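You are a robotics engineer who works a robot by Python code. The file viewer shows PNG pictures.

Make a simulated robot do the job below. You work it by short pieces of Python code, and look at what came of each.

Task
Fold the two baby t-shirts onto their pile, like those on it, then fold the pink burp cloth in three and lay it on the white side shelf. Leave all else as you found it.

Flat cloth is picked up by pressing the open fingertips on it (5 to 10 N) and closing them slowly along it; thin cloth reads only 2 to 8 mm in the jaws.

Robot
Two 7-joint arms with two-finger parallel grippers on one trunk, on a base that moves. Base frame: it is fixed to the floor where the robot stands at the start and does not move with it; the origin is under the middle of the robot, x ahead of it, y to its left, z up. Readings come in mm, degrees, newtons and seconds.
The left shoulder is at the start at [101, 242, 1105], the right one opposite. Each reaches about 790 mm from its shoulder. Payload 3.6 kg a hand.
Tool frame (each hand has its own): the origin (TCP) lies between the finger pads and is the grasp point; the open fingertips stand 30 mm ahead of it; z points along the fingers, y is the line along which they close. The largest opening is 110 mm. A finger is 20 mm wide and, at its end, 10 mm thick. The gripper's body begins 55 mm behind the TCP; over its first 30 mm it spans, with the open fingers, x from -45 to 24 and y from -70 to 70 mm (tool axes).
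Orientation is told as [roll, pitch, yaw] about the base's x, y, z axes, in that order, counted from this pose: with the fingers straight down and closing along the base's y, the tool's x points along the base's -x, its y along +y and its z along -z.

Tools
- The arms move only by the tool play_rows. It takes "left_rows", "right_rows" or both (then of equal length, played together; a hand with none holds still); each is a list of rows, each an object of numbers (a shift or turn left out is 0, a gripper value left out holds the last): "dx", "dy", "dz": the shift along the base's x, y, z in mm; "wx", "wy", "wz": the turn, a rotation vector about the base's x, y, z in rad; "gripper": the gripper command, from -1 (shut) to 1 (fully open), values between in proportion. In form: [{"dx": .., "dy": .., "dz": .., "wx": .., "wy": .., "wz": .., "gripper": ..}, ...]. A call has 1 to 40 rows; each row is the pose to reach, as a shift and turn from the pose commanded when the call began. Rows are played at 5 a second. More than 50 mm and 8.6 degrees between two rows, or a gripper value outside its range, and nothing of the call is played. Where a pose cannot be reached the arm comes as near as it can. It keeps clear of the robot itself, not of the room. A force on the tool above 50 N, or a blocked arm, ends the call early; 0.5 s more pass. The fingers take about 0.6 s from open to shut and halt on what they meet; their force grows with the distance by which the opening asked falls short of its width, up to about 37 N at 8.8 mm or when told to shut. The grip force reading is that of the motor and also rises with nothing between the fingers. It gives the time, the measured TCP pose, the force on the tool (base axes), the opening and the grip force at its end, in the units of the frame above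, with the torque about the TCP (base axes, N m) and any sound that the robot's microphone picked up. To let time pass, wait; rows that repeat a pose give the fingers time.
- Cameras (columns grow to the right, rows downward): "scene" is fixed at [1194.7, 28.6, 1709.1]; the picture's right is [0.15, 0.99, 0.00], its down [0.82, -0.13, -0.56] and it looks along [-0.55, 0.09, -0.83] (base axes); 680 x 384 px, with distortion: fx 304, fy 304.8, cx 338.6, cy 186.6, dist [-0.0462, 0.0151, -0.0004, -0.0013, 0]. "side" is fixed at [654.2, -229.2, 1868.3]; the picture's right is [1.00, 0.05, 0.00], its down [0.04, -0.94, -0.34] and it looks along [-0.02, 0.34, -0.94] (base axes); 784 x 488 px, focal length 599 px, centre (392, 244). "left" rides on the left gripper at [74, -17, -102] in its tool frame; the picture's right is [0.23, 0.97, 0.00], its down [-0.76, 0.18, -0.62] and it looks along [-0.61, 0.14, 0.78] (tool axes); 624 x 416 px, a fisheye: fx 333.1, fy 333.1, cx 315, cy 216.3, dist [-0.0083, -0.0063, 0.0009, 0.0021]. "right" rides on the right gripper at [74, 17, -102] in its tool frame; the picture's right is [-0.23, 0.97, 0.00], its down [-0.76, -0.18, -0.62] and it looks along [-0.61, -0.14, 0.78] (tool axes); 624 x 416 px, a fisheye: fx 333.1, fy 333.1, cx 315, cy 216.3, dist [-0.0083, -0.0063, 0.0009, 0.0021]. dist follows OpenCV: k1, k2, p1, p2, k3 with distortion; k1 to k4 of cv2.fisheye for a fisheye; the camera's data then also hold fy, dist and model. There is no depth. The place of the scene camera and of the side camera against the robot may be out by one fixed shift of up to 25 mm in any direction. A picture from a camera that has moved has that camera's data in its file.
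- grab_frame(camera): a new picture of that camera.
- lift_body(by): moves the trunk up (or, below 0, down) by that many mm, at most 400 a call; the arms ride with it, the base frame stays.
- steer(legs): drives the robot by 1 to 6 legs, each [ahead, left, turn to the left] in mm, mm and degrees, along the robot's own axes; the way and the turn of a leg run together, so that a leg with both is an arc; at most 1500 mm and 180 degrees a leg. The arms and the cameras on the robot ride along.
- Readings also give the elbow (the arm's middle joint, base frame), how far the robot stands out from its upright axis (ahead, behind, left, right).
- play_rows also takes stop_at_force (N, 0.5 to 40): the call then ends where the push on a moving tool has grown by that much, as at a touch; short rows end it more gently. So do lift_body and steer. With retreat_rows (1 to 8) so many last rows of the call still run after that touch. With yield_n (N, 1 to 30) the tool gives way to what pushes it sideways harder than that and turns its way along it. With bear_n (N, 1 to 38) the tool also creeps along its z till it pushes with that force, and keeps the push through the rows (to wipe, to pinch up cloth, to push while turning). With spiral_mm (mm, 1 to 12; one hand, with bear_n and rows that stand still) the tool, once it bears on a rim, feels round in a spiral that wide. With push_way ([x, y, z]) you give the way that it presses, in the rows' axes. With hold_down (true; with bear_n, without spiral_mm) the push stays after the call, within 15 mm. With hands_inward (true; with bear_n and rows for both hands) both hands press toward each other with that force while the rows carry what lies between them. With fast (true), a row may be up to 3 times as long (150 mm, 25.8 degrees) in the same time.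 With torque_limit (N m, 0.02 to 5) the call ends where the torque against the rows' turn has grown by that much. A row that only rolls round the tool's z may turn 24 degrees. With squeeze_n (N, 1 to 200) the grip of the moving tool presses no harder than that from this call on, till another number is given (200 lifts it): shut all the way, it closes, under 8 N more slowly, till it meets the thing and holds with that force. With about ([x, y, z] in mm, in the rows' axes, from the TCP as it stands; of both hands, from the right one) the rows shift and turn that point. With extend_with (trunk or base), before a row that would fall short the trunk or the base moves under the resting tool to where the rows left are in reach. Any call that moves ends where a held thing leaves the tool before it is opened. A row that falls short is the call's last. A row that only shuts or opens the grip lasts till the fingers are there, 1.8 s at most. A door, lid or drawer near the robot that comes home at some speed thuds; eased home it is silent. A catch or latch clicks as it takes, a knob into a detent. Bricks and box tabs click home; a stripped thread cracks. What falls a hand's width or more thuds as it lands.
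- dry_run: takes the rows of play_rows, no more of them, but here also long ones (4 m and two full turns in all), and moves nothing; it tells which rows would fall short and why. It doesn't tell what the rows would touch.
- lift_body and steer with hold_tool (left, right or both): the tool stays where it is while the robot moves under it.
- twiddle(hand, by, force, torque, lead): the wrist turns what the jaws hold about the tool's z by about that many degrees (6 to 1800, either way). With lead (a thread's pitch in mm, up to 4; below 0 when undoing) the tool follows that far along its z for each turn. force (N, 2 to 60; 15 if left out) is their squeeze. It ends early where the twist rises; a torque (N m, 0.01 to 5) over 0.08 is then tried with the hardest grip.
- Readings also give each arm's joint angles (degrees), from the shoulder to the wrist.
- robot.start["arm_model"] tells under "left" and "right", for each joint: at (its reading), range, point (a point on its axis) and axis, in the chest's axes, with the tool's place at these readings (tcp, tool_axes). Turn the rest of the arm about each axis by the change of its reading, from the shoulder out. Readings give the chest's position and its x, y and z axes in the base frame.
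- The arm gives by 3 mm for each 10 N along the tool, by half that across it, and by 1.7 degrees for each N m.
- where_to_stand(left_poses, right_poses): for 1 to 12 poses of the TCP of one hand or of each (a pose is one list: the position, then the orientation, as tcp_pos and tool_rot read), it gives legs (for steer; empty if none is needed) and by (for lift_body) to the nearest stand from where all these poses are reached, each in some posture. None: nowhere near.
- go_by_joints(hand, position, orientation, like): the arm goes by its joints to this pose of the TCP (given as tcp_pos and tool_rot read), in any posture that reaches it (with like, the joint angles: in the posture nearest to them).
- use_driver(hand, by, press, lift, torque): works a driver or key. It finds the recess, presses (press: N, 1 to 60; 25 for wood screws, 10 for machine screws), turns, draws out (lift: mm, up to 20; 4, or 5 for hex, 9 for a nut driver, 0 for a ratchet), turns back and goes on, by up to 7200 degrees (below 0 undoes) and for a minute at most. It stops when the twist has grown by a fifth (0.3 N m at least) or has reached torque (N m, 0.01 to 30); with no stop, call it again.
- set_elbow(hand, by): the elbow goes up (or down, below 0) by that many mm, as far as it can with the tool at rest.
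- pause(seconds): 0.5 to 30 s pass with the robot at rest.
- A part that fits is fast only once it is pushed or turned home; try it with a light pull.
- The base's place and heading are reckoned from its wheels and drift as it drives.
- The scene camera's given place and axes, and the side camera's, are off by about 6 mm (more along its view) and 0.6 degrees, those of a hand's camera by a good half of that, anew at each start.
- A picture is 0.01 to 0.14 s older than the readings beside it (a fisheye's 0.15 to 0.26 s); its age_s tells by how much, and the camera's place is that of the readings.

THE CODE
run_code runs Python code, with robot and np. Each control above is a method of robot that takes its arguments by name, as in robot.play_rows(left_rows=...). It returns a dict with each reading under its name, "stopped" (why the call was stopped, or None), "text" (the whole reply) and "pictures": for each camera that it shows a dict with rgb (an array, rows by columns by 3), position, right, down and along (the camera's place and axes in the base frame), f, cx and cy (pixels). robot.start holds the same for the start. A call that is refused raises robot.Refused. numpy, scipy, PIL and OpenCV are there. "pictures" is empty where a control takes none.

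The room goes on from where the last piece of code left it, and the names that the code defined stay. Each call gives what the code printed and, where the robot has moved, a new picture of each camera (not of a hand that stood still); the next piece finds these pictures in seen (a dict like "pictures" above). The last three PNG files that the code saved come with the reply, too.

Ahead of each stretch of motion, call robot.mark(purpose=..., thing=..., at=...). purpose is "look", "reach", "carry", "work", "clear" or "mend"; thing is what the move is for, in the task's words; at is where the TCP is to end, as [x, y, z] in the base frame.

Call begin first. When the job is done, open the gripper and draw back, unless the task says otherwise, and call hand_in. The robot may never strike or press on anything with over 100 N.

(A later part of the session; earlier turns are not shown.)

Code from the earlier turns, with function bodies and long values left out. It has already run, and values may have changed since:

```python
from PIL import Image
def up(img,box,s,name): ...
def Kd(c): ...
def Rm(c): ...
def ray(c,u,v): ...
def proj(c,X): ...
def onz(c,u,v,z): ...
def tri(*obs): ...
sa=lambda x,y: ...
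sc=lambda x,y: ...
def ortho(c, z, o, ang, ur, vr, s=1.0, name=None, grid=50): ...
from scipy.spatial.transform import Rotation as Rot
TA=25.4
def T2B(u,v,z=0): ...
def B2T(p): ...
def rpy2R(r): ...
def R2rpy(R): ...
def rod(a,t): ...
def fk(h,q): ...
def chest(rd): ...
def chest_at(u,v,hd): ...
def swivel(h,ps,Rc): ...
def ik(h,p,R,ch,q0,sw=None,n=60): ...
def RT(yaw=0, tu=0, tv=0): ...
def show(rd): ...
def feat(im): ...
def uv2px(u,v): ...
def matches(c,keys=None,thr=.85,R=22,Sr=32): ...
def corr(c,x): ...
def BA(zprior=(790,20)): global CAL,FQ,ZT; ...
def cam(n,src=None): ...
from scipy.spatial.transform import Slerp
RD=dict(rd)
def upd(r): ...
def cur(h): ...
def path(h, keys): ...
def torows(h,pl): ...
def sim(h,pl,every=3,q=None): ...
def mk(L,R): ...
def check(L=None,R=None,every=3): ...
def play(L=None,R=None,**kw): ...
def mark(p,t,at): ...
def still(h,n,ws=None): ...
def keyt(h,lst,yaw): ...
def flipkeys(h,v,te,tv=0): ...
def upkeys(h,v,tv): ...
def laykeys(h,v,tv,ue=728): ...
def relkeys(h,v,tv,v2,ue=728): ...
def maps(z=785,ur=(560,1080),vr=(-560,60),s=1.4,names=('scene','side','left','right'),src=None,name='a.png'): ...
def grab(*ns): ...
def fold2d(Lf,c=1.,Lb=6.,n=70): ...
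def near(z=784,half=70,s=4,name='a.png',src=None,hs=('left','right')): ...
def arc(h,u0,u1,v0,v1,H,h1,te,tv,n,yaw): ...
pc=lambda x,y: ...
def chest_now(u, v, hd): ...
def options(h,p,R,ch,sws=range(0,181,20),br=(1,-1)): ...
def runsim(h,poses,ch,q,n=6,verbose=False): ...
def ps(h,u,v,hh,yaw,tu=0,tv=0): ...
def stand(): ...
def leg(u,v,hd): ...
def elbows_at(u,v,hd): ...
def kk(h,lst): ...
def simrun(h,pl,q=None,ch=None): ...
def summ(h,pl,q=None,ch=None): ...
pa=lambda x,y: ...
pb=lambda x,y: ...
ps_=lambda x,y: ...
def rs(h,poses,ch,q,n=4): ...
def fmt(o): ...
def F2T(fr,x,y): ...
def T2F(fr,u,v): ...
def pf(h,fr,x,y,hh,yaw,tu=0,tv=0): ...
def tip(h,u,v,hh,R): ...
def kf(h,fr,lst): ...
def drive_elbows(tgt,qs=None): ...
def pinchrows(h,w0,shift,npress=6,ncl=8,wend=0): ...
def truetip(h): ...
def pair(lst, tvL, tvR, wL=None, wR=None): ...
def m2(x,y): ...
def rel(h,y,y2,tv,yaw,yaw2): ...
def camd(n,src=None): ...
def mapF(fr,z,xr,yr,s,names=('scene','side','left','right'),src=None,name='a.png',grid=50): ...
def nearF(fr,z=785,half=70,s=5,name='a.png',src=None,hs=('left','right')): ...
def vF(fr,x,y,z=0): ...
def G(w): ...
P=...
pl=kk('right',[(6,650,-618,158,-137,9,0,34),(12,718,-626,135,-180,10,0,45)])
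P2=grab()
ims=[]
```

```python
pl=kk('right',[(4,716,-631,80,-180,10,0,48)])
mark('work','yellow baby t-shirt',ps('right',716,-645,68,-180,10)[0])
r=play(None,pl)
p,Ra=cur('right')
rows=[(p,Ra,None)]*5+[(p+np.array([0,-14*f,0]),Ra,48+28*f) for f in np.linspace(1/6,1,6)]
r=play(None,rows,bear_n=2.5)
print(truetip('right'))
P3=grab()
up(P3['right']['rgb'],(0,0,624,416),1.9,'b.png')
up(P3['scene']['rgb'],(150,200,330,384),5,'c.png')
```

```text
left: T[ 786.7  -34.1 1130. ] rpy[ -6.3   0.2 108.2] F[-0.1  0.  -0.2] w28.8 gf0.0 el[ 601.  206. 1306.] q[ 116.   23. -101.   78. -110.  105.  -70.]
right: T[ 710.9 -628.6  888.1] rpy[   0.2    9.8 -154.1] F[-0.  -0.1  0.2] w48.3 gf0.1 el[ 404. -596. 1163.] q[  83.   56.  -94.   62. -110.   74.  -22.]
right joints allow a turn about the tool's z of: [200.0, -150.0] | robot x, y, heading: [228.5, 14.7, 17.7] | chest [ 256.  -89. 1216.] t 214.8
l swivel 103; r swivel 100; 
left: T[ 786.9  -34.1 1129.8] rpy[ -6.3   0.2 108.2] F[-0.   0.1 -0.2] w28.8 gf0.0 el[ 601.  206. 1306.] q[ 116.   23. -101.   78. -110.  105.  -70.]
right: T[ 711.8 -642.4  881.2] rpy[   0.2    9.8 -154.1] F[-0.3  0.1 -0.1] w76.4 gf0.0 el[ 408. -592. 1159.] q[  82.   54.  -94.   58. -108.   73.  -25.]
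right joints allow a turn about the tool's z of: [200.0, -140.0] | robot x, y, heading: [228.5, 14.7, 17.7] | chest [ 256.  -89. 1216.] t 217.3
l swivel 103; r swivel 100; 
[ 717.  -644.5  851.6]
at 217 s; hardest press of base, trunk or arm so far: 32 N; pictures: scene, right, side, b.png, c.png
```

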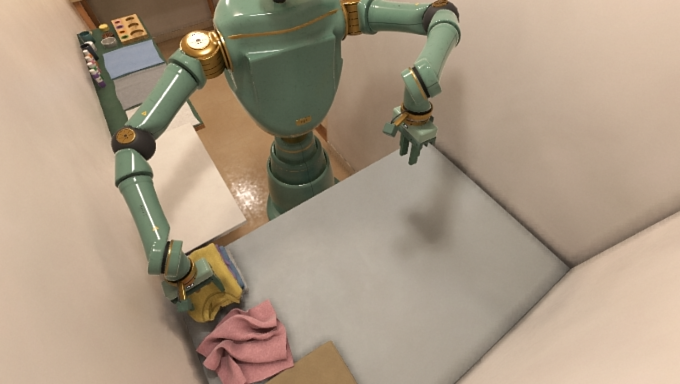

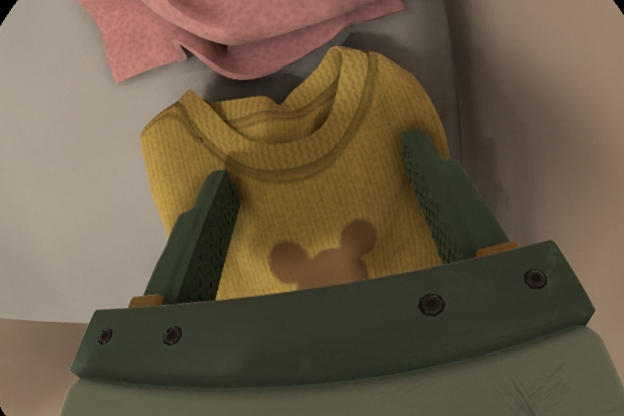

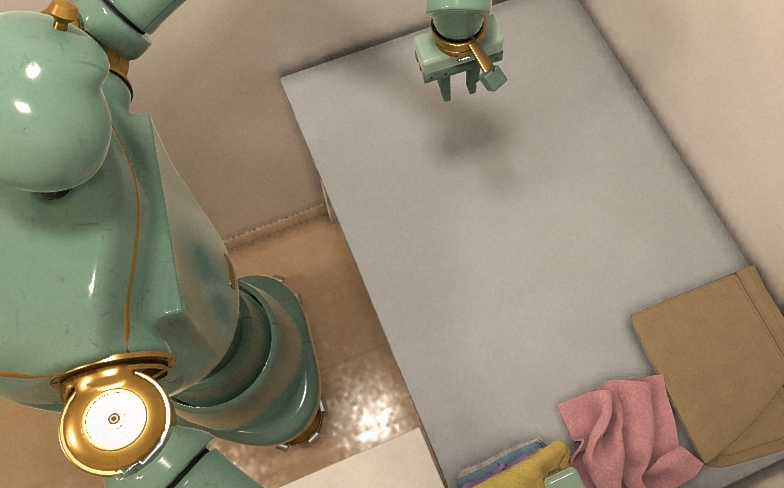

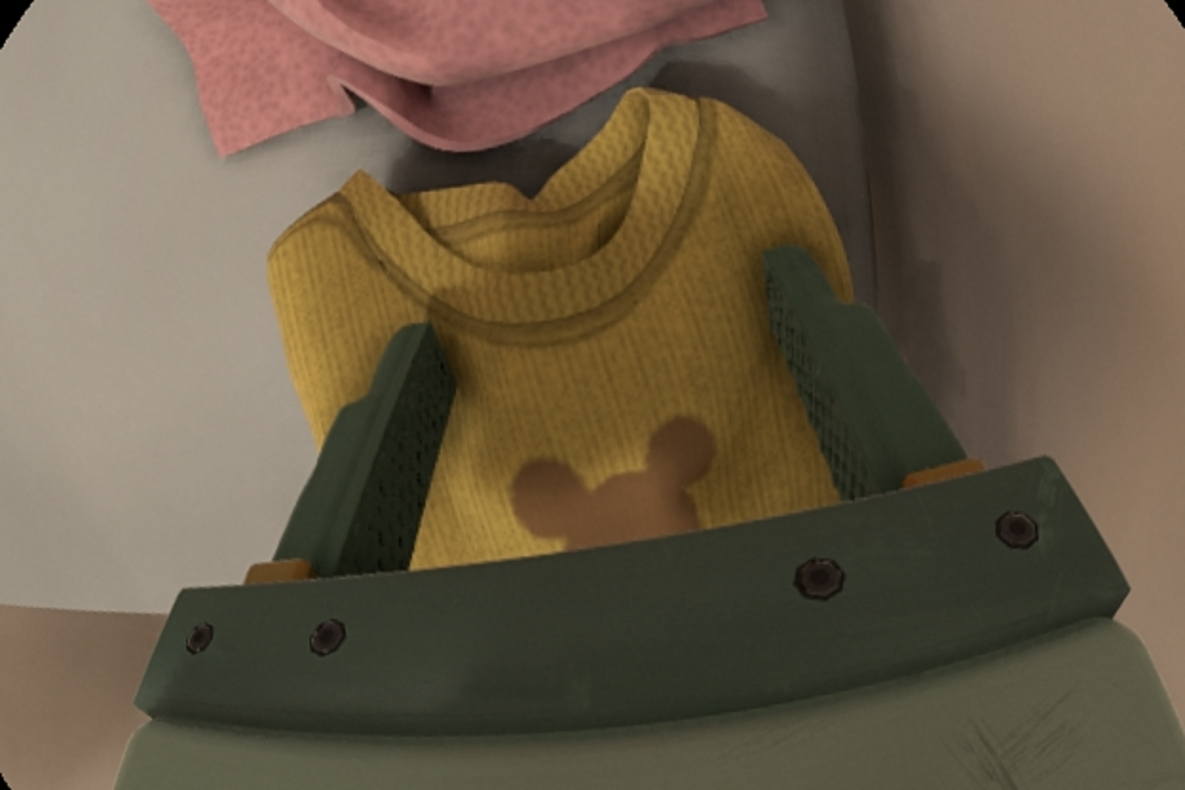

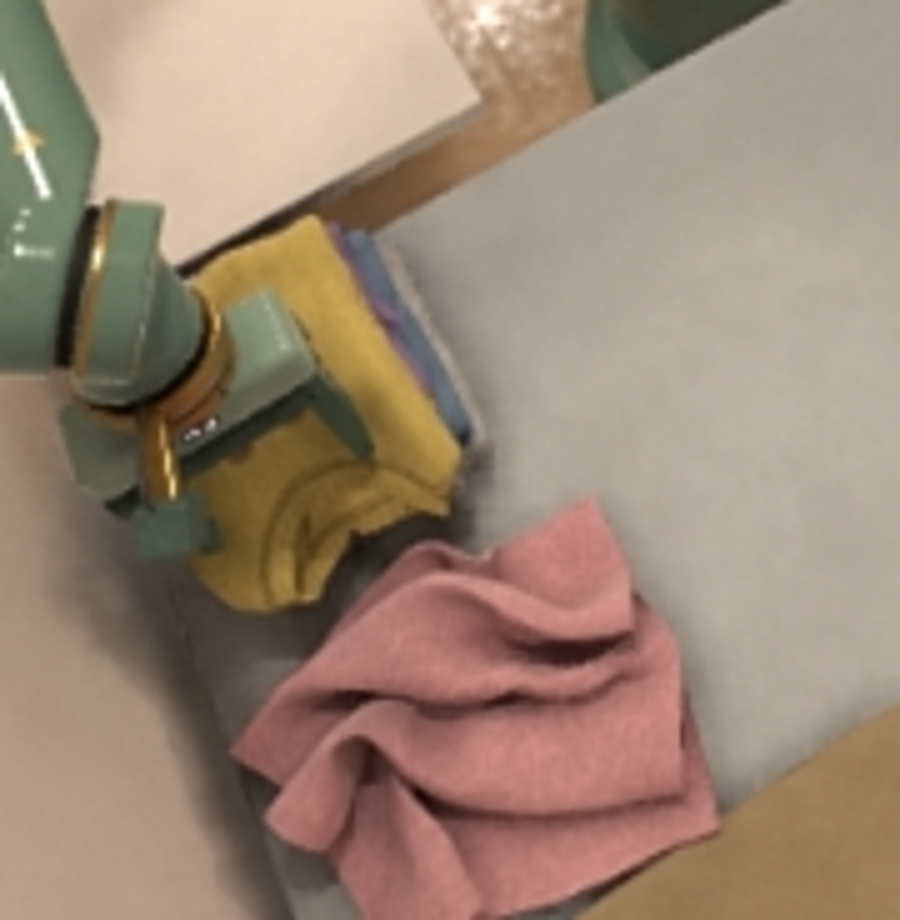

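```python
maps(z=795,ur=(740,1060),vr=(-760,-440),s=2,names=('scene','side'),src=P3)
up(P3['side']['rgb'],(540,355,720,488),6,'b.png')
up(P3['scene']['rgb'],(185,290,305,384),9,'c.png')
```

```text
at 217 s; hardest press of base, trunk or arm so far: 32 N; pictures: a.png, b.png, c.png
```

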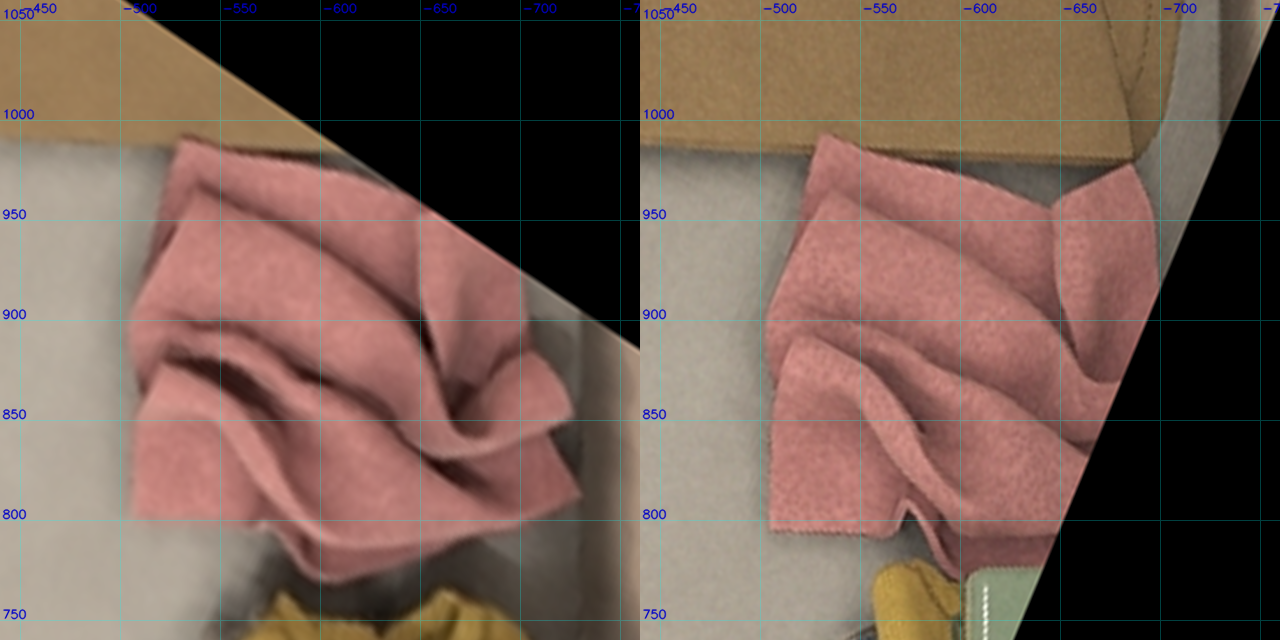

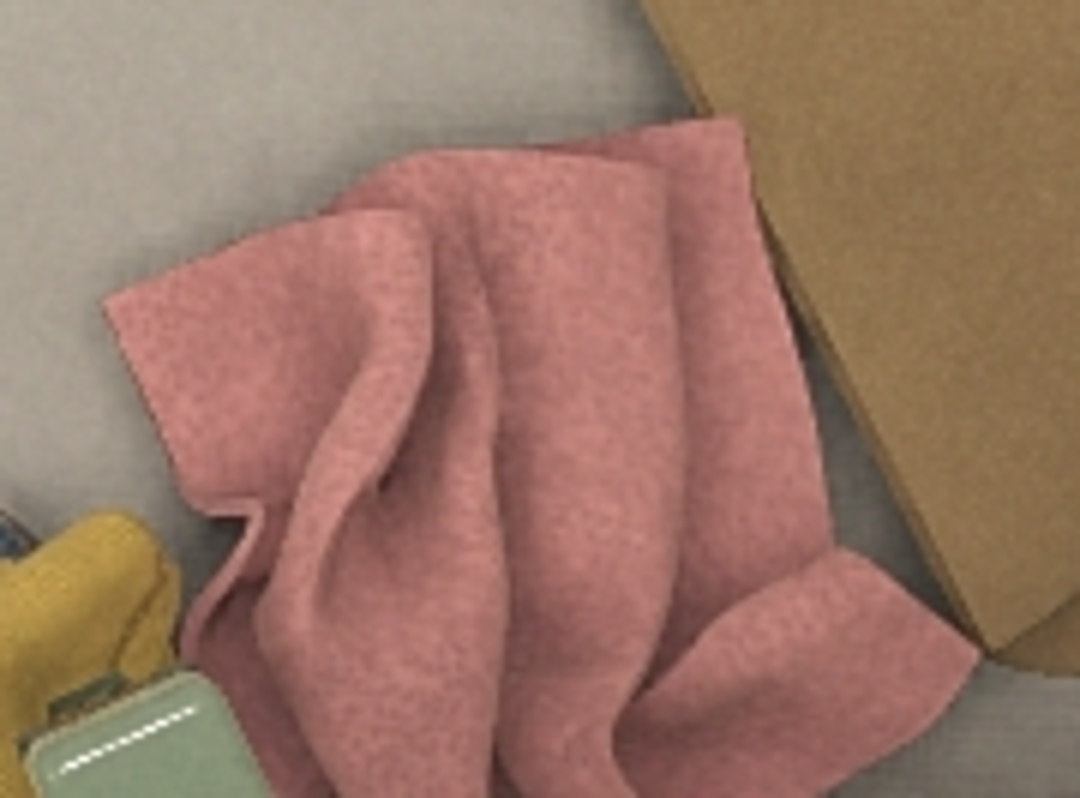

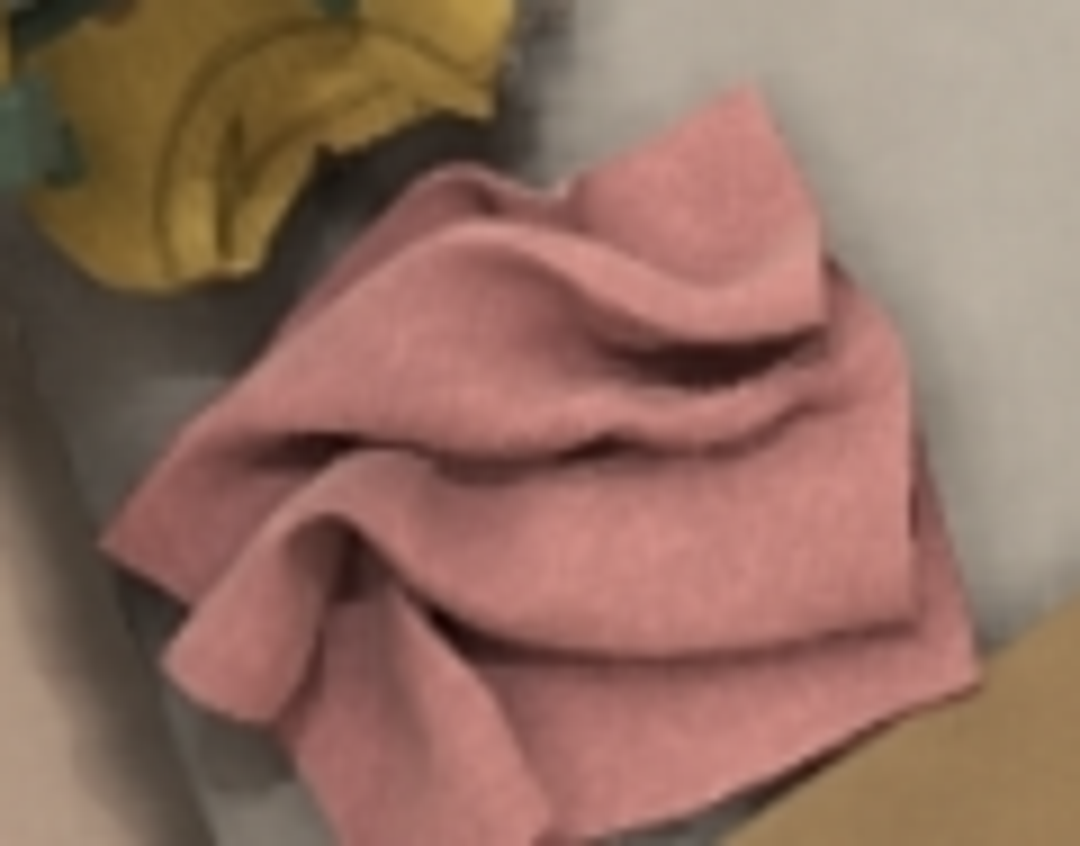

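```python
q=RD['left_joint angles']; t,Rt,pp,ax=fk('left',q); print('wrist-tcp',np.linalg.norm(t-pp[5]), 'upper',np.linalg.norm(pp[3]-pp[1]),'fore',np.linalg.norm(pp[5]-pp[3]))
def lin(p0,R0_,p1,R1,n=14):
    S=Slerp([0,1],Rot.from_matrix(np.array([R0_,R1])))
    return [(p0+(p1-p0)*f,S(f).as_matrix(),None) for f in np.linspace(1/n,1,n)]
def pose_at(h,q,ch):
    t,Rt,pp,ax=fk(h,q); return B2T(ch[1]@t+ch[0]),ch[1]@Rt
def goto(h,q,ch,tgt,n=14):
    p0,R0_=pose_at(h,q,ch); return simrun(h,lin(p0,R0_,*tgt,n),q,ch)
for st in [(377,-202,0),(390,-215,-8),(400,-215,-15),(400,-200,-22),(400,-190,-30)]:
    ch=chest_now(*st)
    for tv in (-8,-14,-20,-26):
        q,e,E,mg,s=goto('left',RD['left_joint angles'],ch,ps('left',808,-523,3,90,-2,tv))
        if e<1.5: print(st,tv,'e',round(e,1),'mg',mg.round(),'q',q.round(),'el',E[-1].round()); break
    else: print(st,'no')
```

```text
wrist-tcp 190.04099578555847 upper 313.3348462531285 fore 289.3788209741231
(377, -202, 0) no
(390, -215, -8) -26 e 0.1 mg [ 57.  -6.  48.  23.  44.  62. 108.] q [  67.  -29.  -90.   25. -115.   59.  -48.] el [ 682. -189. 1083.]
(400, -215, -15) -14 e 0.1 mg [ 57.  -3.  47.  27.  43.  61. 108.] q [  71.  -26.  -96.   29. -119.   71.  -39.] el [ 712. -217. 1095.]
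(400, -200, -22) -8 e 0.1 mg [ 57.  -3.  47.  22.  44.  61. 108.] q [  73.  -26.  -98.   24. -118.   76.  -39.] el [ 716. -238. 1102.]
(400, -190, -30) -8 e 0.0 mg [ 57.  13.  47.  43.  42.  61. 108.] q [  76.  -10.  -98.   45. -122.   76.  -25.] el [ 777. -221. 1099.]
at 217 s; hardest press of base, trunk or arm so far: 32 N; pictures: none, as the robot has not moved
```

```python
for W0 in [(330,-175,0),(320,-170,0),(335,-165,0)]:
    fr=stand(); x,y=T2F(W0,818,-526); 
    u1,v1=F2T(fr,x,y)
    pl=kk('right',[(3,716,-642,122,-180,9,0,76),(10,u1,v1,150,-135+fr[2],0,0,34)])
    q=summ('right',pl)
    print(W0,(round(u1),round(v1)),'drive elbows',drive_elbows(W0,{'right':q}),leg(*W0))
    ch=chest_now(*W0)
    o=rs('right',[ps('right',818,-526,3,-135)],ch,q); print(' pinch',fmt(o))
    o=rs('right',[ps('right',822,-450,50,-130),ps('right',830,-130,10,-135)],ch,o[0],8); print(' drag',fmt(o))
    oR=rs('right',[ps('right',830,-250,120,-110),ps('right',815,-390,3,-90)],ch,o[0],8); print(' R at D',fmt(oR))
    oL=rs('left',[ps('left',830,-130,3,90)],ch,RD['left_joint angles'],8); print(' L at A',fmt(oL))
    for h,o,sg in (('left',oL,1),('right',oR,-1)):
        q=o[0]; out=[]
        for x,hh,tu in [(540,200,15),(640,420,40),(520,300,25),(400,170,5),(320,100,-5),(420,70,-5),(490,15,-10),(630,3,8),(500,90,8),(360,10,3)]:
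            o=rs(h,[pf(h,W0,x,sg*115,hh,90*sg,tu)],ch,q,6); q=o[0]; out.append(fmt(o))
        print('  ',h,' | '.join(out))
```

```text
right err 0 elbow v -610.0 -596.0 zmin 1168.0 margins [ 73.  78.  45.  47.  45.  71. 134.] end [  97.   60. -102.   97. -119.   93.  -36.] sw 98
(330, -175, 0) (649, -498) drive elbows (205, -671) [123.17149879062958, -82.2506308970875, 7.699999999999999]
 pinch err 0 el -668..-646 mg 44(J3)
 drag err 0 el -644..-359 mg 18(J2)
 R at D err 0 el -583..-380 mg 22(J2)
 L at A err 0 el 96..166 mg 33(J2)
   left err 0 el 116..191 mg 37(J2) | err 0 el 172..191 mg 36(J5) | err 0 el 181..211 mg 34(J4) | err 0 el 213..220 mg 23(J4) | err 0 el 219..220 mg 18(J4) | err 0 el 195..217 mg 22(J4) | err 0 el 140..189 mg 40(J3) | err 0 el 59..131 mg 26(J2) | err 0 el 99..185 mg 34(J2) | err 0 el 191..201 mg 23(J5)
   right err 0 el -582..-543 mg 38(J5) | err 0 el -543..-525 mg 34(J5) | err 0 el -562..-534 mg 33(J4) | err 0 el -570..-565 mg 22(J4) | err 0 el -570..-569 mg 17(J4) | err 0 el -567..-546 mg 21(J4) | err 0 el -539..-490 mg 40(J3) | err 0 el -482..-411 mg 27(J2) | err 0 el -536..-450 mg 35(J2) | err 0 el -551..-541 mg 21(J5)
right err 0 elbow v -608.0 -596.0 zmin 1168.0 margins [ 73.  78.  45.  50.  45.  71. 133.] end [  97.   59. -102.   94. -119.   93.  -38.] sw 99
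(320, -170, 0) (659, -504) drive elbows (205, -663) [112.85057808102037, -77.93011024480516, 7.699999999999999]
 pinch err 0 el -659..-636 mg 44(J3)
 drag err 0 el -635..-352 mg 18(J2)
 R at D err 0 el -576..-374 mg 22(J2)
 L at A err 0 el 90..169 mg 31(J2)
   left err 0 el 113..196 mg 35(J2) | err 0 el 177..196 mg 36(J5) | err 0 el 186..216 mg 34(J4) | err 0 el 218..225 mg 23(J4) | err 0 el 224..225 mg 18(J4) | err 0 el 200..222 mg 22(J4) | err 0 el 145..194 mg 39(J3) | err 0 el 64..136 mg 26(J2) | err 0 el 104..190 mg 34(J2) | err 0 el 195..206 mg 23(J5)
   right err 0 el -575..-538 mg 38(J5) | err 0 el -538..-520 mg 34(J5) | err 0 el -557..-529 mg 33(J4) | err 0 el -565..-560 mg 22(J4) | err 0 el -566..-564 mg 17(J4) | err 0 el -562..-541 mg 21(J4) | err 0 el -534..-485 mg 40(J3) | err 0 el -477..-406 mg 27(J2) | err 0 el -531..-445 mg 35(J2) | err 0 el -546..-536 mg 21(J5)
right err 0 elbow v -614.0 -596.0 zmin 1168.0 margins [ 72.  78.  45.  46.  45.  71. 134.] end [  98.   62. -102.   98. -119.   93.  -37.] sw 98
(335, -165, 0) (643, -507) drive elbows (205, -667) [127.49201944291191, -71.92971018747829, 7.699999999999999]
 pinch err 0 el -663..-641 mg 44(J3)
 drag err 0 el -640..-364 mg 21(J2)
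 R at D err 0 el -582..-384 mg 24(J2)
 L at A err 0 el 100..175 mg 32(J2)
   left err 0 el 121..201 mg 36(J2) | err 0 el 182..201 mg 36(J5) | err 0 el 191..221 mg 34(J4) | err 0 el 223..230 mg 23(J4) | err 0 el 229..230 mg 18(J4) | err 0 el 205..227 mg 22(J4) | err 0 el 150..199 mg 40(J3) | err 0 el 69..141 mg 26(J2) | err 0 el 109..195 mg 34(J2) | err 0 el 200..211 mg 23(J5)
   right err 0 el -579..-532 mg 38(J5) | err 0 el -533..-515 mg 34(J5) | err 0 el -552..-524 mg 33(J4) | err 0 el -560..-555 mg 22(J4) | err 0 el -560..-559 mg 17(J4) | err 0 el -557..-536 mg 21(J4) | err 0 el -529..-480 mg 39(J3) | err 0 el -472..-401 mg 27(J2) | err 0 el -526..-440 mg 35(J2) | err 0 el -541..-531 mg 22(J5)
at 217 s; hardest press of base, trunk or arm so far: 32 N; pictures: none, as the robot has not moved
```

```python
W0=(320,-162,0)
fr=stand(); x,y=T2F(W0,820,-505); u1,v1=F2T(fr,x,y)
pl=kk('right',[(3,715,-642,120,-180,9,0,76),(10,u1,v1,140,-135+fr[2],0,0,34)])
q=summ('right',pl); print(drive_elbows(W0,{'right':q}))
mark('clear','yellow baby t-shirt',pl[-1][0])
r=play(None,pl)
P4=grab()
mark('reach','pink burp cloth',ps('right',820,-505,140,-135)[0])
r=upd(robot.steer(legs=[leg(*W0)])); show(r); print(stand())
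P5=grab()
up(P4['scene']['rgb'],(150,200,330,384),5,'c.png')
up(P5['right']['rgb'],(0,0,624,416),1.9,'b.png')
maps(z=785,ur=(700,1020),vr=(-760,-420),s=1.5,names=('scene','side','right'),src=P5)
```

```text
right err 0 elbow v -605.0 -596.0 zmin 1168.0 margins [ 74.  78.  45.  50.  45.  72. 135.] end [  96.   57. -102.   94. -119.   92.  -35.] sw 99
(205, -649)
left: T[ 786.8  -34.1 1129.9] rpy[ -6.3   0.2 108.2] F[ 0.4 -0.2 -0.2] w28.8 gf0.1 el[ 601.  206. 1306.] q[ 116.   23. -101.   78. -110.  105.  -70.]
right: T[ 660.6 -489.9  949.3] rpy[   0.1    0.  -117.6] F[ 0.2 -0.3  0.2] w34.0 gf0.1 el[ 401. -602. 1203.] q[  96.   57. -101.   94. -120.   93.  -35.]
right joints allow a turn about the tool's z of: [230.0, -140.0] | robot x, y, heading: [228.5, 14.7, 17.7] | chest [ 256.  -89. 1216.] t 219.9
l swivel 103; r swivel 98; 
left: T[ 883.1  -35.6 1130.3] rpy[ -6.3   0.2 115.8] F[-0.1  0.   0. ] w28.8 gf0.1 el[ 667.  178. 1306.] q[ 116.   23. -101.   78. -110.  105.  -70.]
right: T[ 819.  -504.6  949.6] rpy[   0.    0. -110.] F[-0.2 -0.2  0. ] w34.0 gf0.1 el[ 576. -650. 1202.] q[  95.   57. -101.   94. -119.   93.  -35.]
robot x, y, heading: [356.9, -8.2, 25.4] | chest [ 364. -161. 1216.] t 222.2
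(np.float64(318.8830979290063), np.float64(-160.49429851306178), 0.0)
at 222 s; hardest press of base, trunk or arm so far: 32 N; pictures: scene, right, left, side, c.png, b.png, a.png
```

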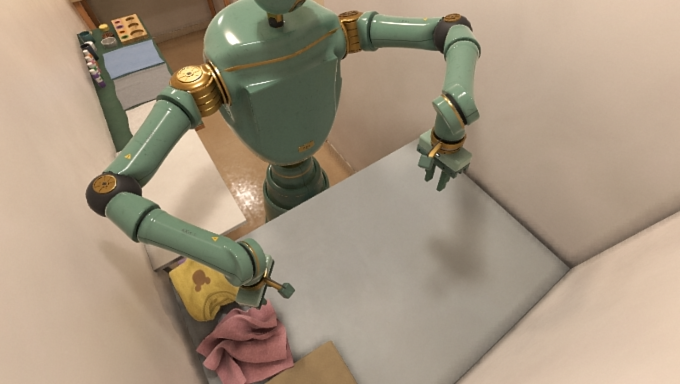

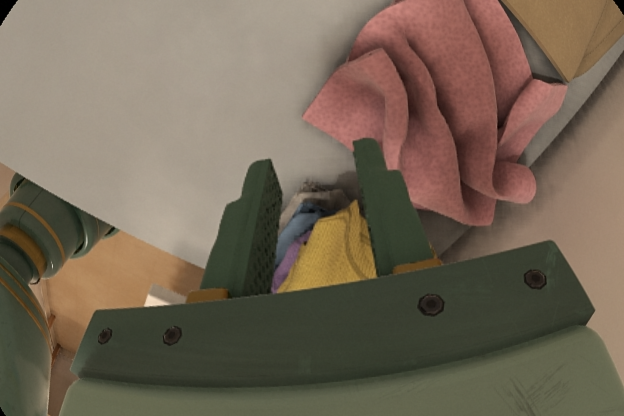

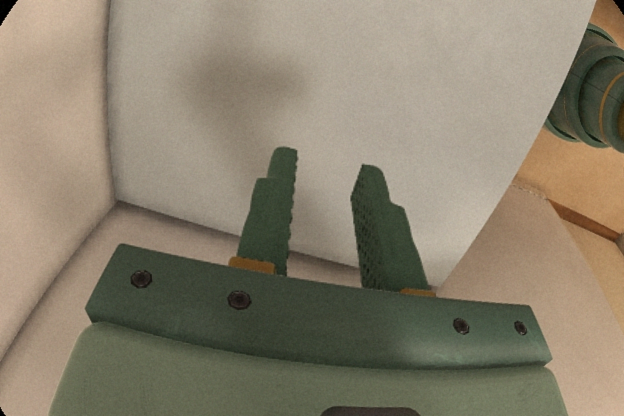

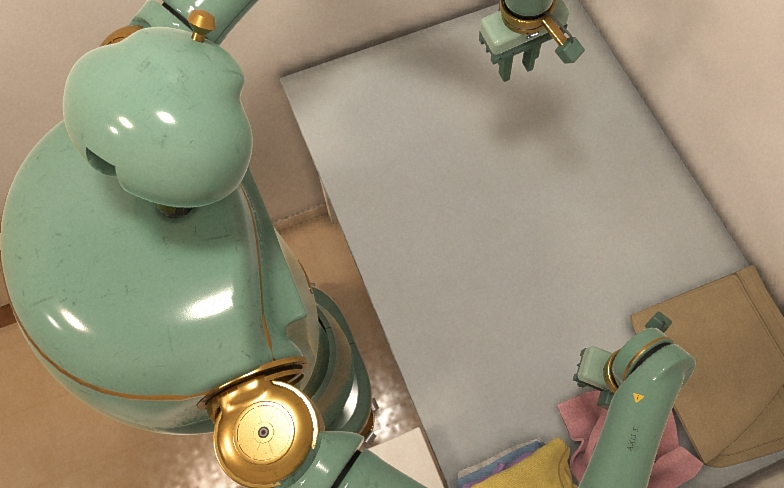

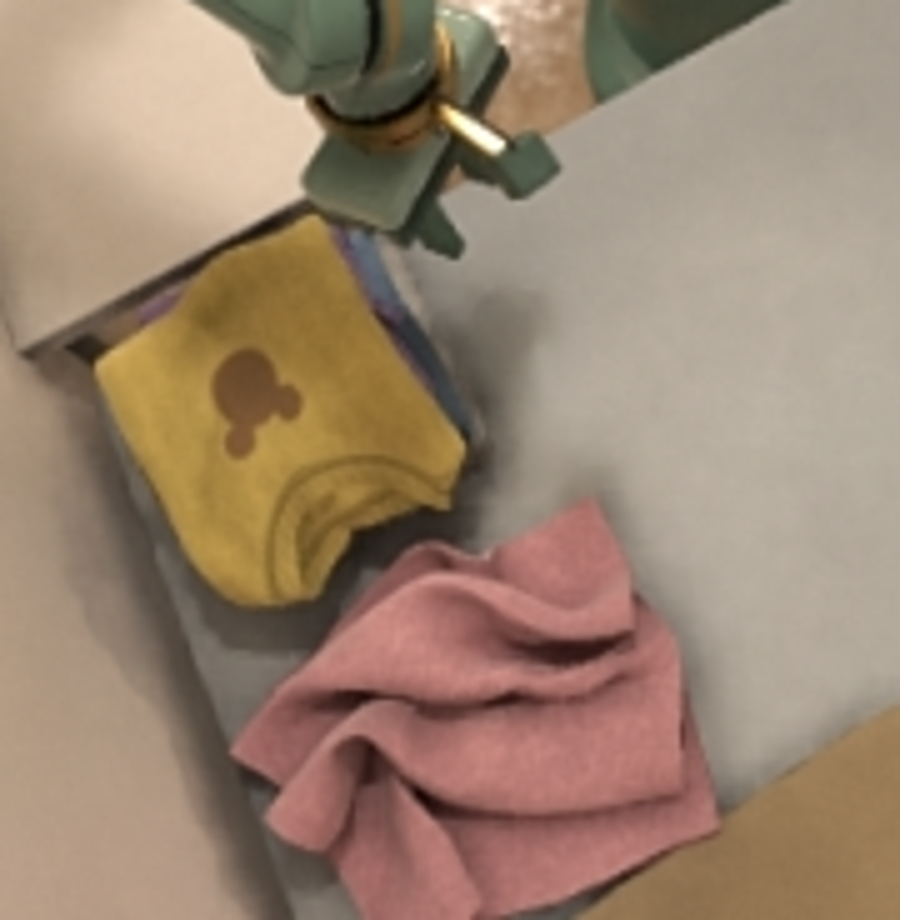

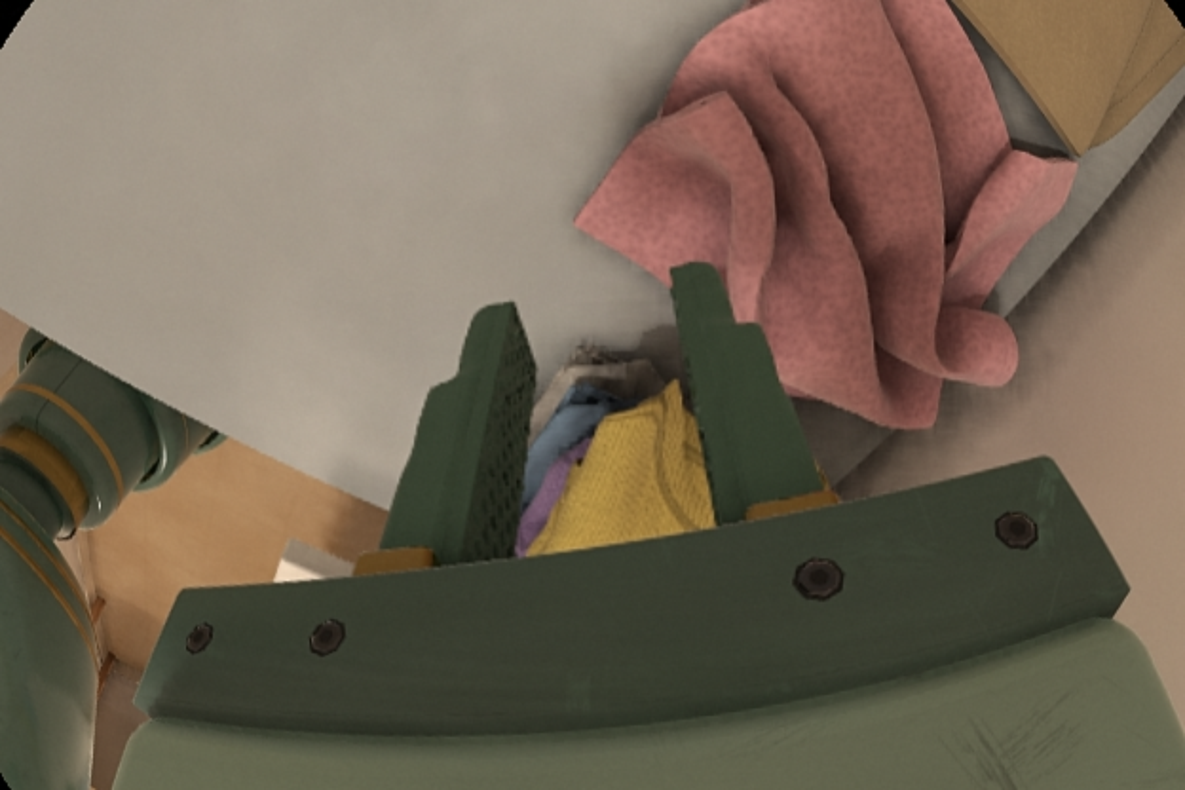

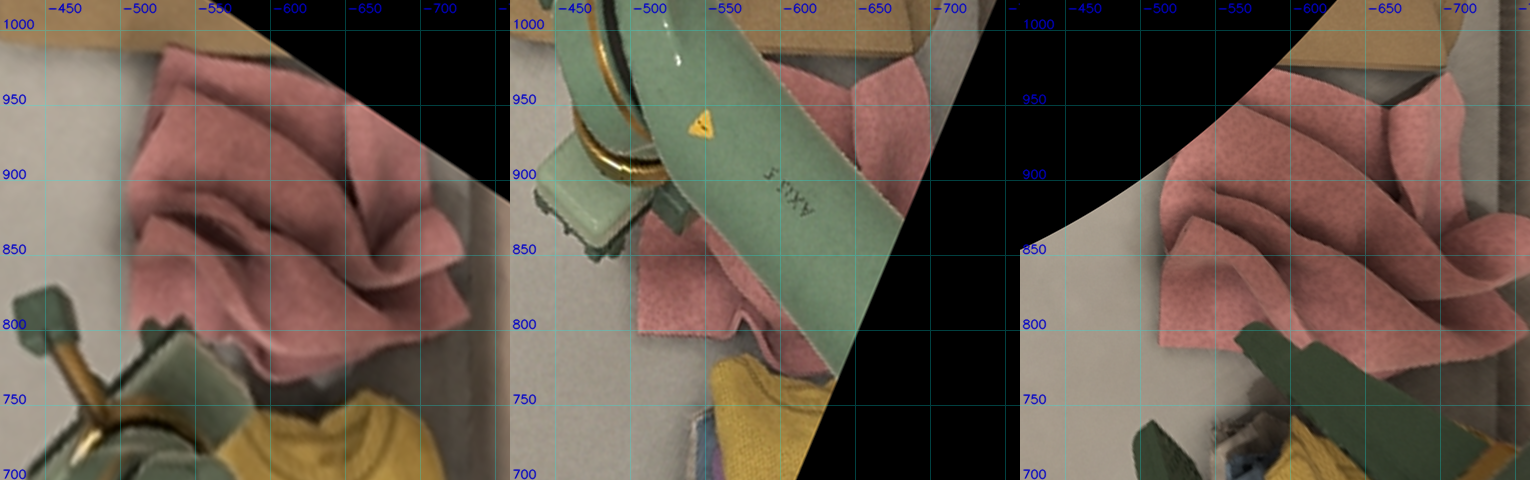

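```python
pl=kk('right',[(3,816,-527,70,-135,0,0,32),(7,815,-538,5,-135,0,0,32)])
summ('right',pl)
mark('reach','pink burp cloth',pl[-1][0])
r=play(None,pl)
r=play(None,pinchrows('right',32,(8,-8,0),npress=5,ncl=8),bear_n=7)
print(truetip('right'))
P=grab()
up(P['right']['rgb'],(150,0,624,300),2.4,'b.png')
```

```text
right err 0 elbow v -650.0 -636.0 zmin 1141.0 margins [ 78.  77.  45.  52.  45.  75. 136.] end [  78.   54. -101.   80. -118.   73.  -36.] sw 105
left: T[ 883.4  -35.7 1130. ] rpy[ -6.3   0.2 115.8] F[ 0.   0.  -0.2] w28.8 gf0.1 el[ 667.  178. 1306.] q[ 116.   23. -101.   78. -110.  105.  -70.]
right: T[ 813.9 -536.6  813.3] rpy[  -0.1   -0.1 -109.9] F[-0.1 -0.3 -0.4] w31.1 gf0.1 el[ 579. -636. 1140.] q[  78.   54. -101.   80. -118.   74.  -36.]
right joints allow a turn about the tool's z of: [230.0, -140.0] | robot x, y, heading: [356.7, -8.1, 25.4] | chest [ 365. -161. 1216.] t 223.9
l swivel 103; r swivel 104; 
left: T[ 882.8  -35.3 1130.3] rpy[ -6.3   0.2 115.8] F[-0.2 -0.1 -0.3] w28.8 gf0.0 el[ 667.  178. 1306.] q[ 116.   23. -101.   78. -110.  105.  -70.]
right: T[ 821.8 -543.5  810.3] rpy[  -0.1    0.3 -109.6] F[-2.3  1.3  7.6] w0.5 gf1.5 el[ 582. -633. 1137.] q[  77.   53. -100.   77. -117.   73.  -39.]
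right joints allow a turn about the tool's z of: [220.0, -130.0] | robot x, y, heading: [356.7, -8.1, 25.4] | chest [ 364. -160. 1216.] t 226.9
l swivel 103; r swivel 104; 
[ 823.3 -544.8  780.3]
at 227 s; hardest press of base, trunk or arm so far: 32 N; pictures: scene, right, side, b.png
```

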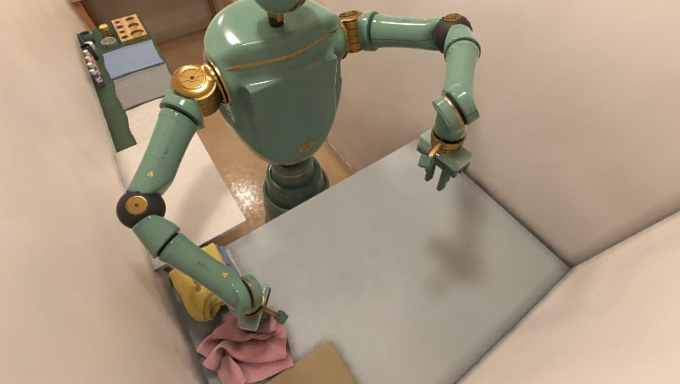

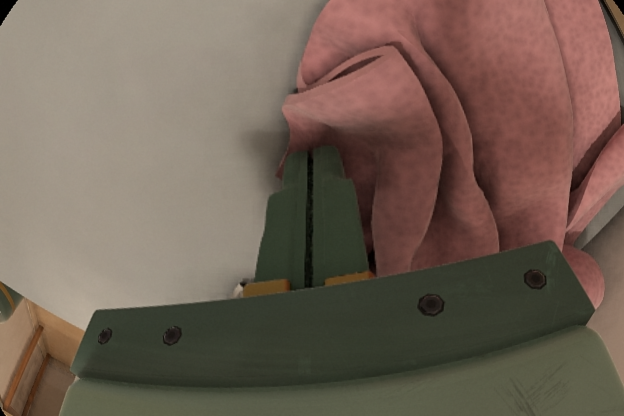

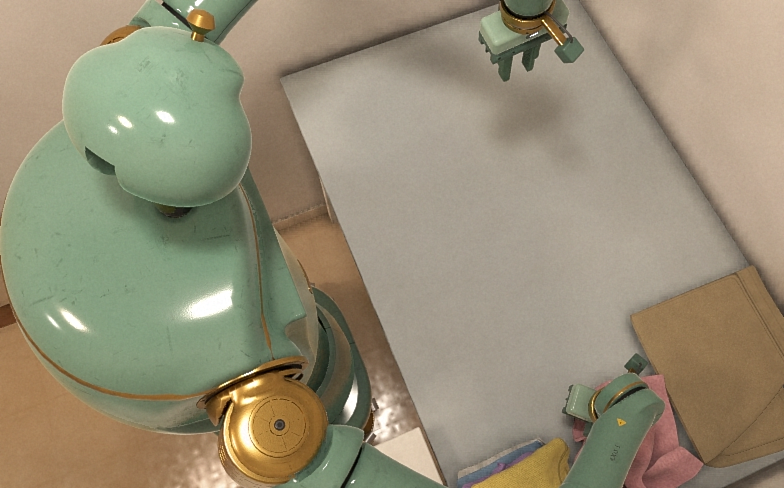

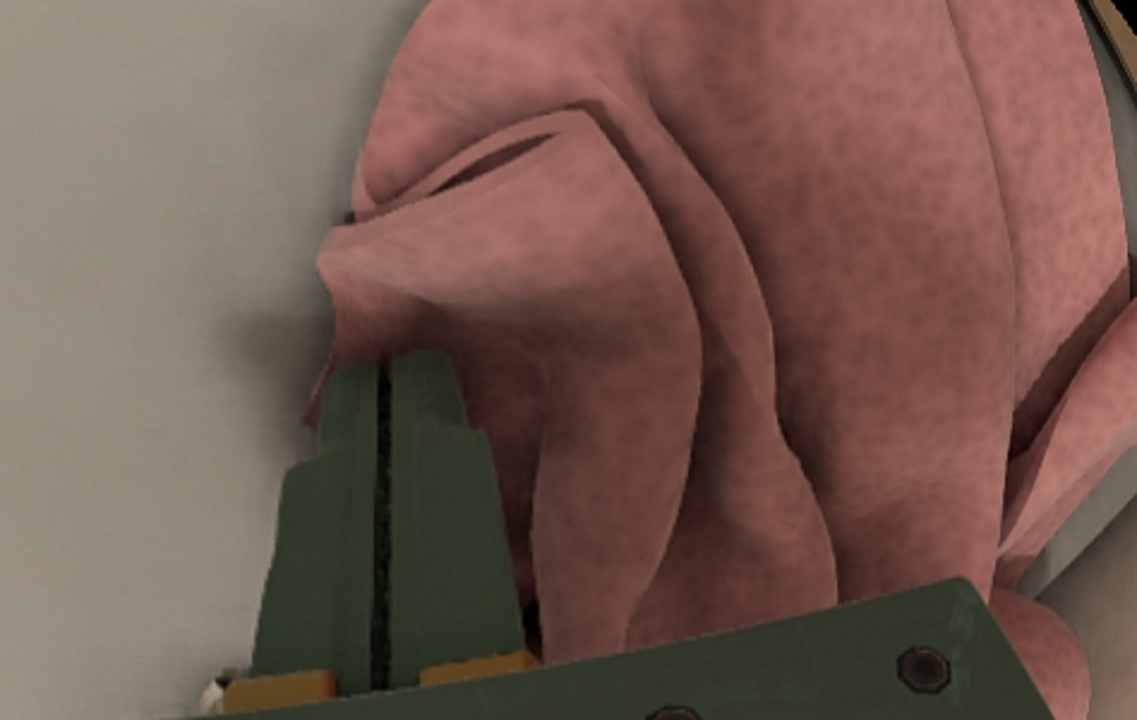

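```python
pl=kk('right',[(2,823,-545,18,-135,0,0,8),(5,827,-549,38,-135,0,0,54)])
mark('mend','pink burp cloth',pl[-1][0])
r=play(None,pl)
P=grab()
up(P['right']['rgb'],(100,0,624,330),2.2,'b.png')
near(z=785,half=70,s=6,src=P,hs=('right',))
```

```text
left: T[ 883.3  -35.6 1130.1] rpy[ -6.3   0.2 115.8] F[ 0.   0.  -0.1] w28.8 gf0.0 el[ 667.  178. 1307.] q[ 116.   23. -101.   78. -110.  105.  -70.]
right: T[ 825.4 -549.1  843.2] rpy[  -0.1   -0.1 -109.7] F[-0.2 -0.2 -0.6] w54.1 gf0.0 el[ 578. -641. 1154.] q[  82.   55. -100.   80. -117.   78.  -40.]
right joints allow a turn about the tool's z of: [220.0, -130.0] | robot x, y, heading: [356.7, -8.1, 25.4] | chest [ 365. -161. 1216.] t 228.2
l swivel 103; r swivel 103;
at 228 s; hardest press of base, trunk or arm so far: 32 N; pictures: scene, right, side, b.png, a.png
```

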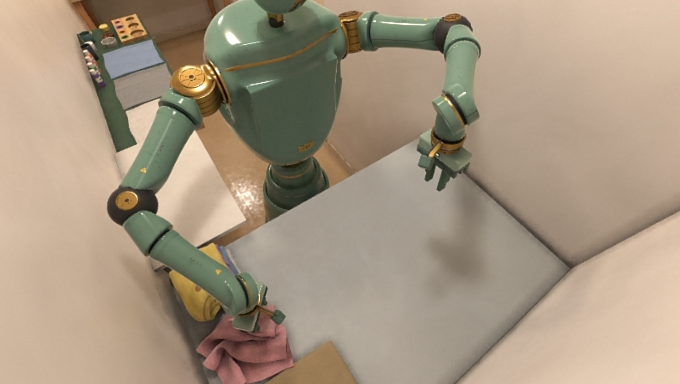

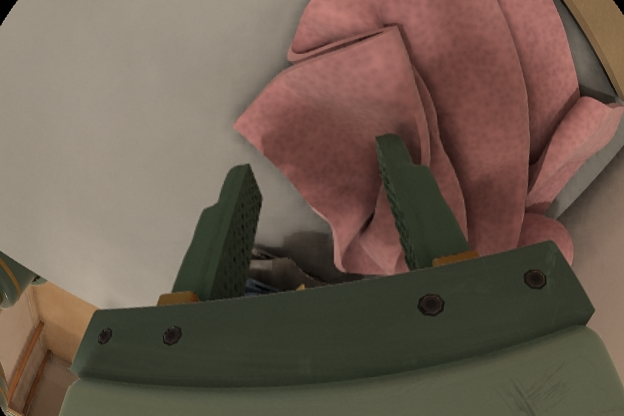

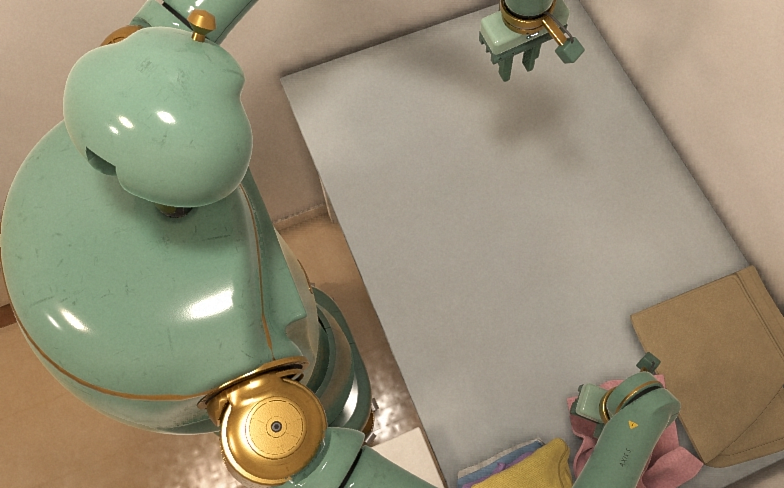

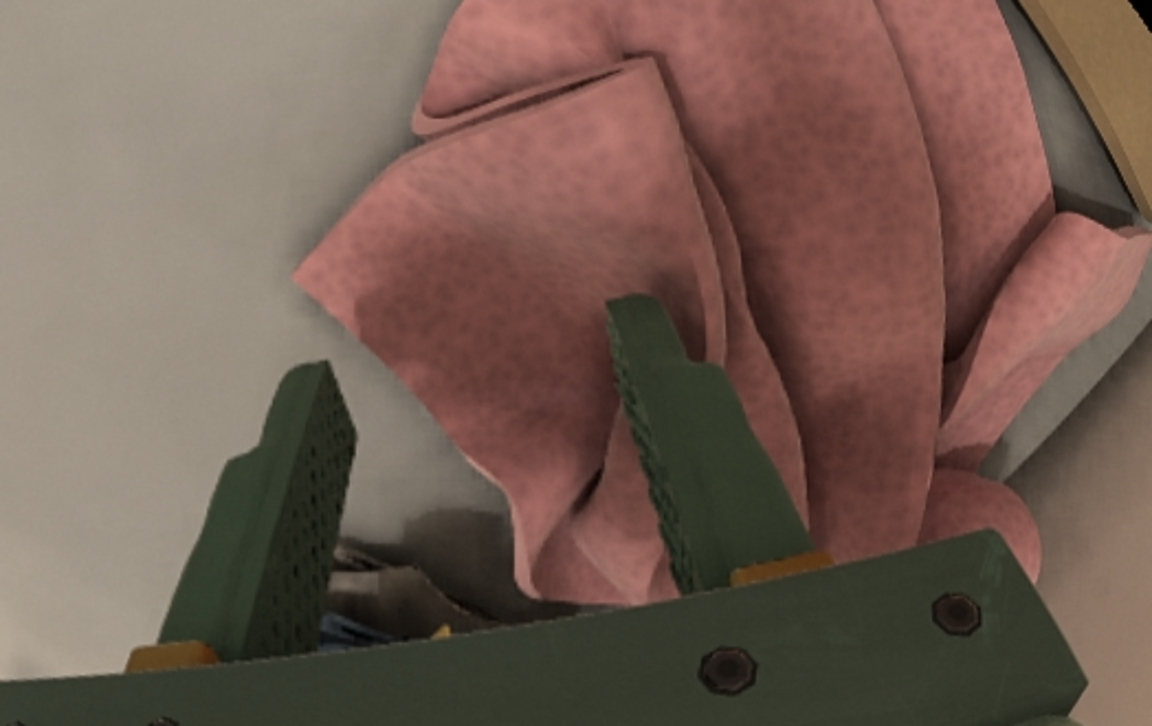

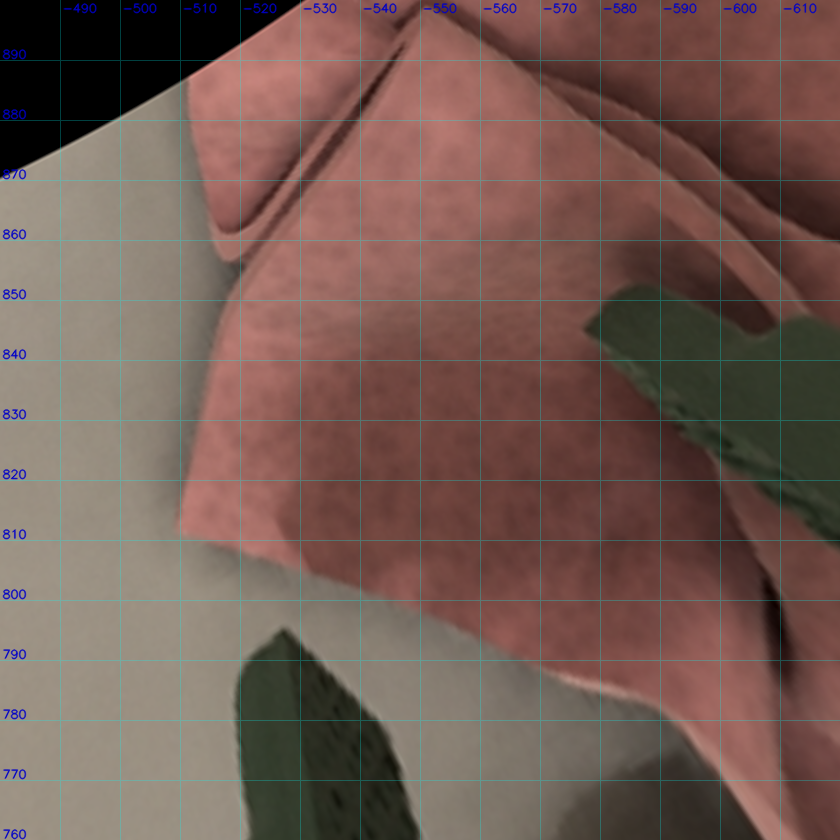

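```python
pl=kk('right',[(2,823,-531,24,-142,1.3,-2.0,54),(4,822,-529,5,-145,1.4,-2.1,54)])
mark('reach','pink burp cloth',pl[-1][0])
r=play(None,pl)
r=play(None,pinchrows('right',54,(-7,11,0),npress=4,ncl=9),bear_n=7)
print(truetip('right'))
P=grab()
up(P['right']['rgb'],(150,0,624,300),2.4,'b.png')
```

```text
left: T[ 883.3  -35.7 1130.1] rpy[ -6.3   0.2 115.8] F[-0.1  0.  -0.1] w28.8 gf0.1 el[ 667.  178. 1306.] q[ 116.   23. -101.   78. -110.  105.  -70.]
right: T[ 820.  -525.2  813.7] rpy[   2.8   -0.2 -119.4] F[-0.3 -0.4  0. ] w54.1 gf0.2 el[ 584. -630. 1137.] q[  78.   52. -100.   82. -123.   75.  -22.]
right joints allow a turn about the tool's z of: [220.0, -150.0] | robot x, y, heading: [356.7, -8.1, 25.4] | chest [ 365. -161. 1216.] t 229.6
l swivel 103; r swivel 103; 
left: T[ 882.9  -35.4 1130.2] rpy[ -6.3   0.2 115.8] F[ 0.   0.  -0.1] w28.8 gf0.1 el[ 667.  178. 1306.] q[ 116.   23. -101.   78. -110.  105.  -70.]
right: T[ 814.2 -515.6  809.2] rpy[   3.    -0.2 -119.6] F[ 1.7 -2.1  7.7] w7.4 gf4.3 el[ 585. -629. 1134.] q[  77.   52. -100.   83. -125.   75.  -19.]
right joints allow a turn about the tool's z of: [210.0, -160.0] | robot x, y, heading: [356.7, -8.1, 25.4] | chest [ 364. -160. 1216.] t 232.6
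l swivel 103; r swivel 103; 
[ 816.1 -518.5  779.3]
at 233 s; hardest press of base, trunk or arm so far: 32 N; pictures: scene, right, side, b.png
```

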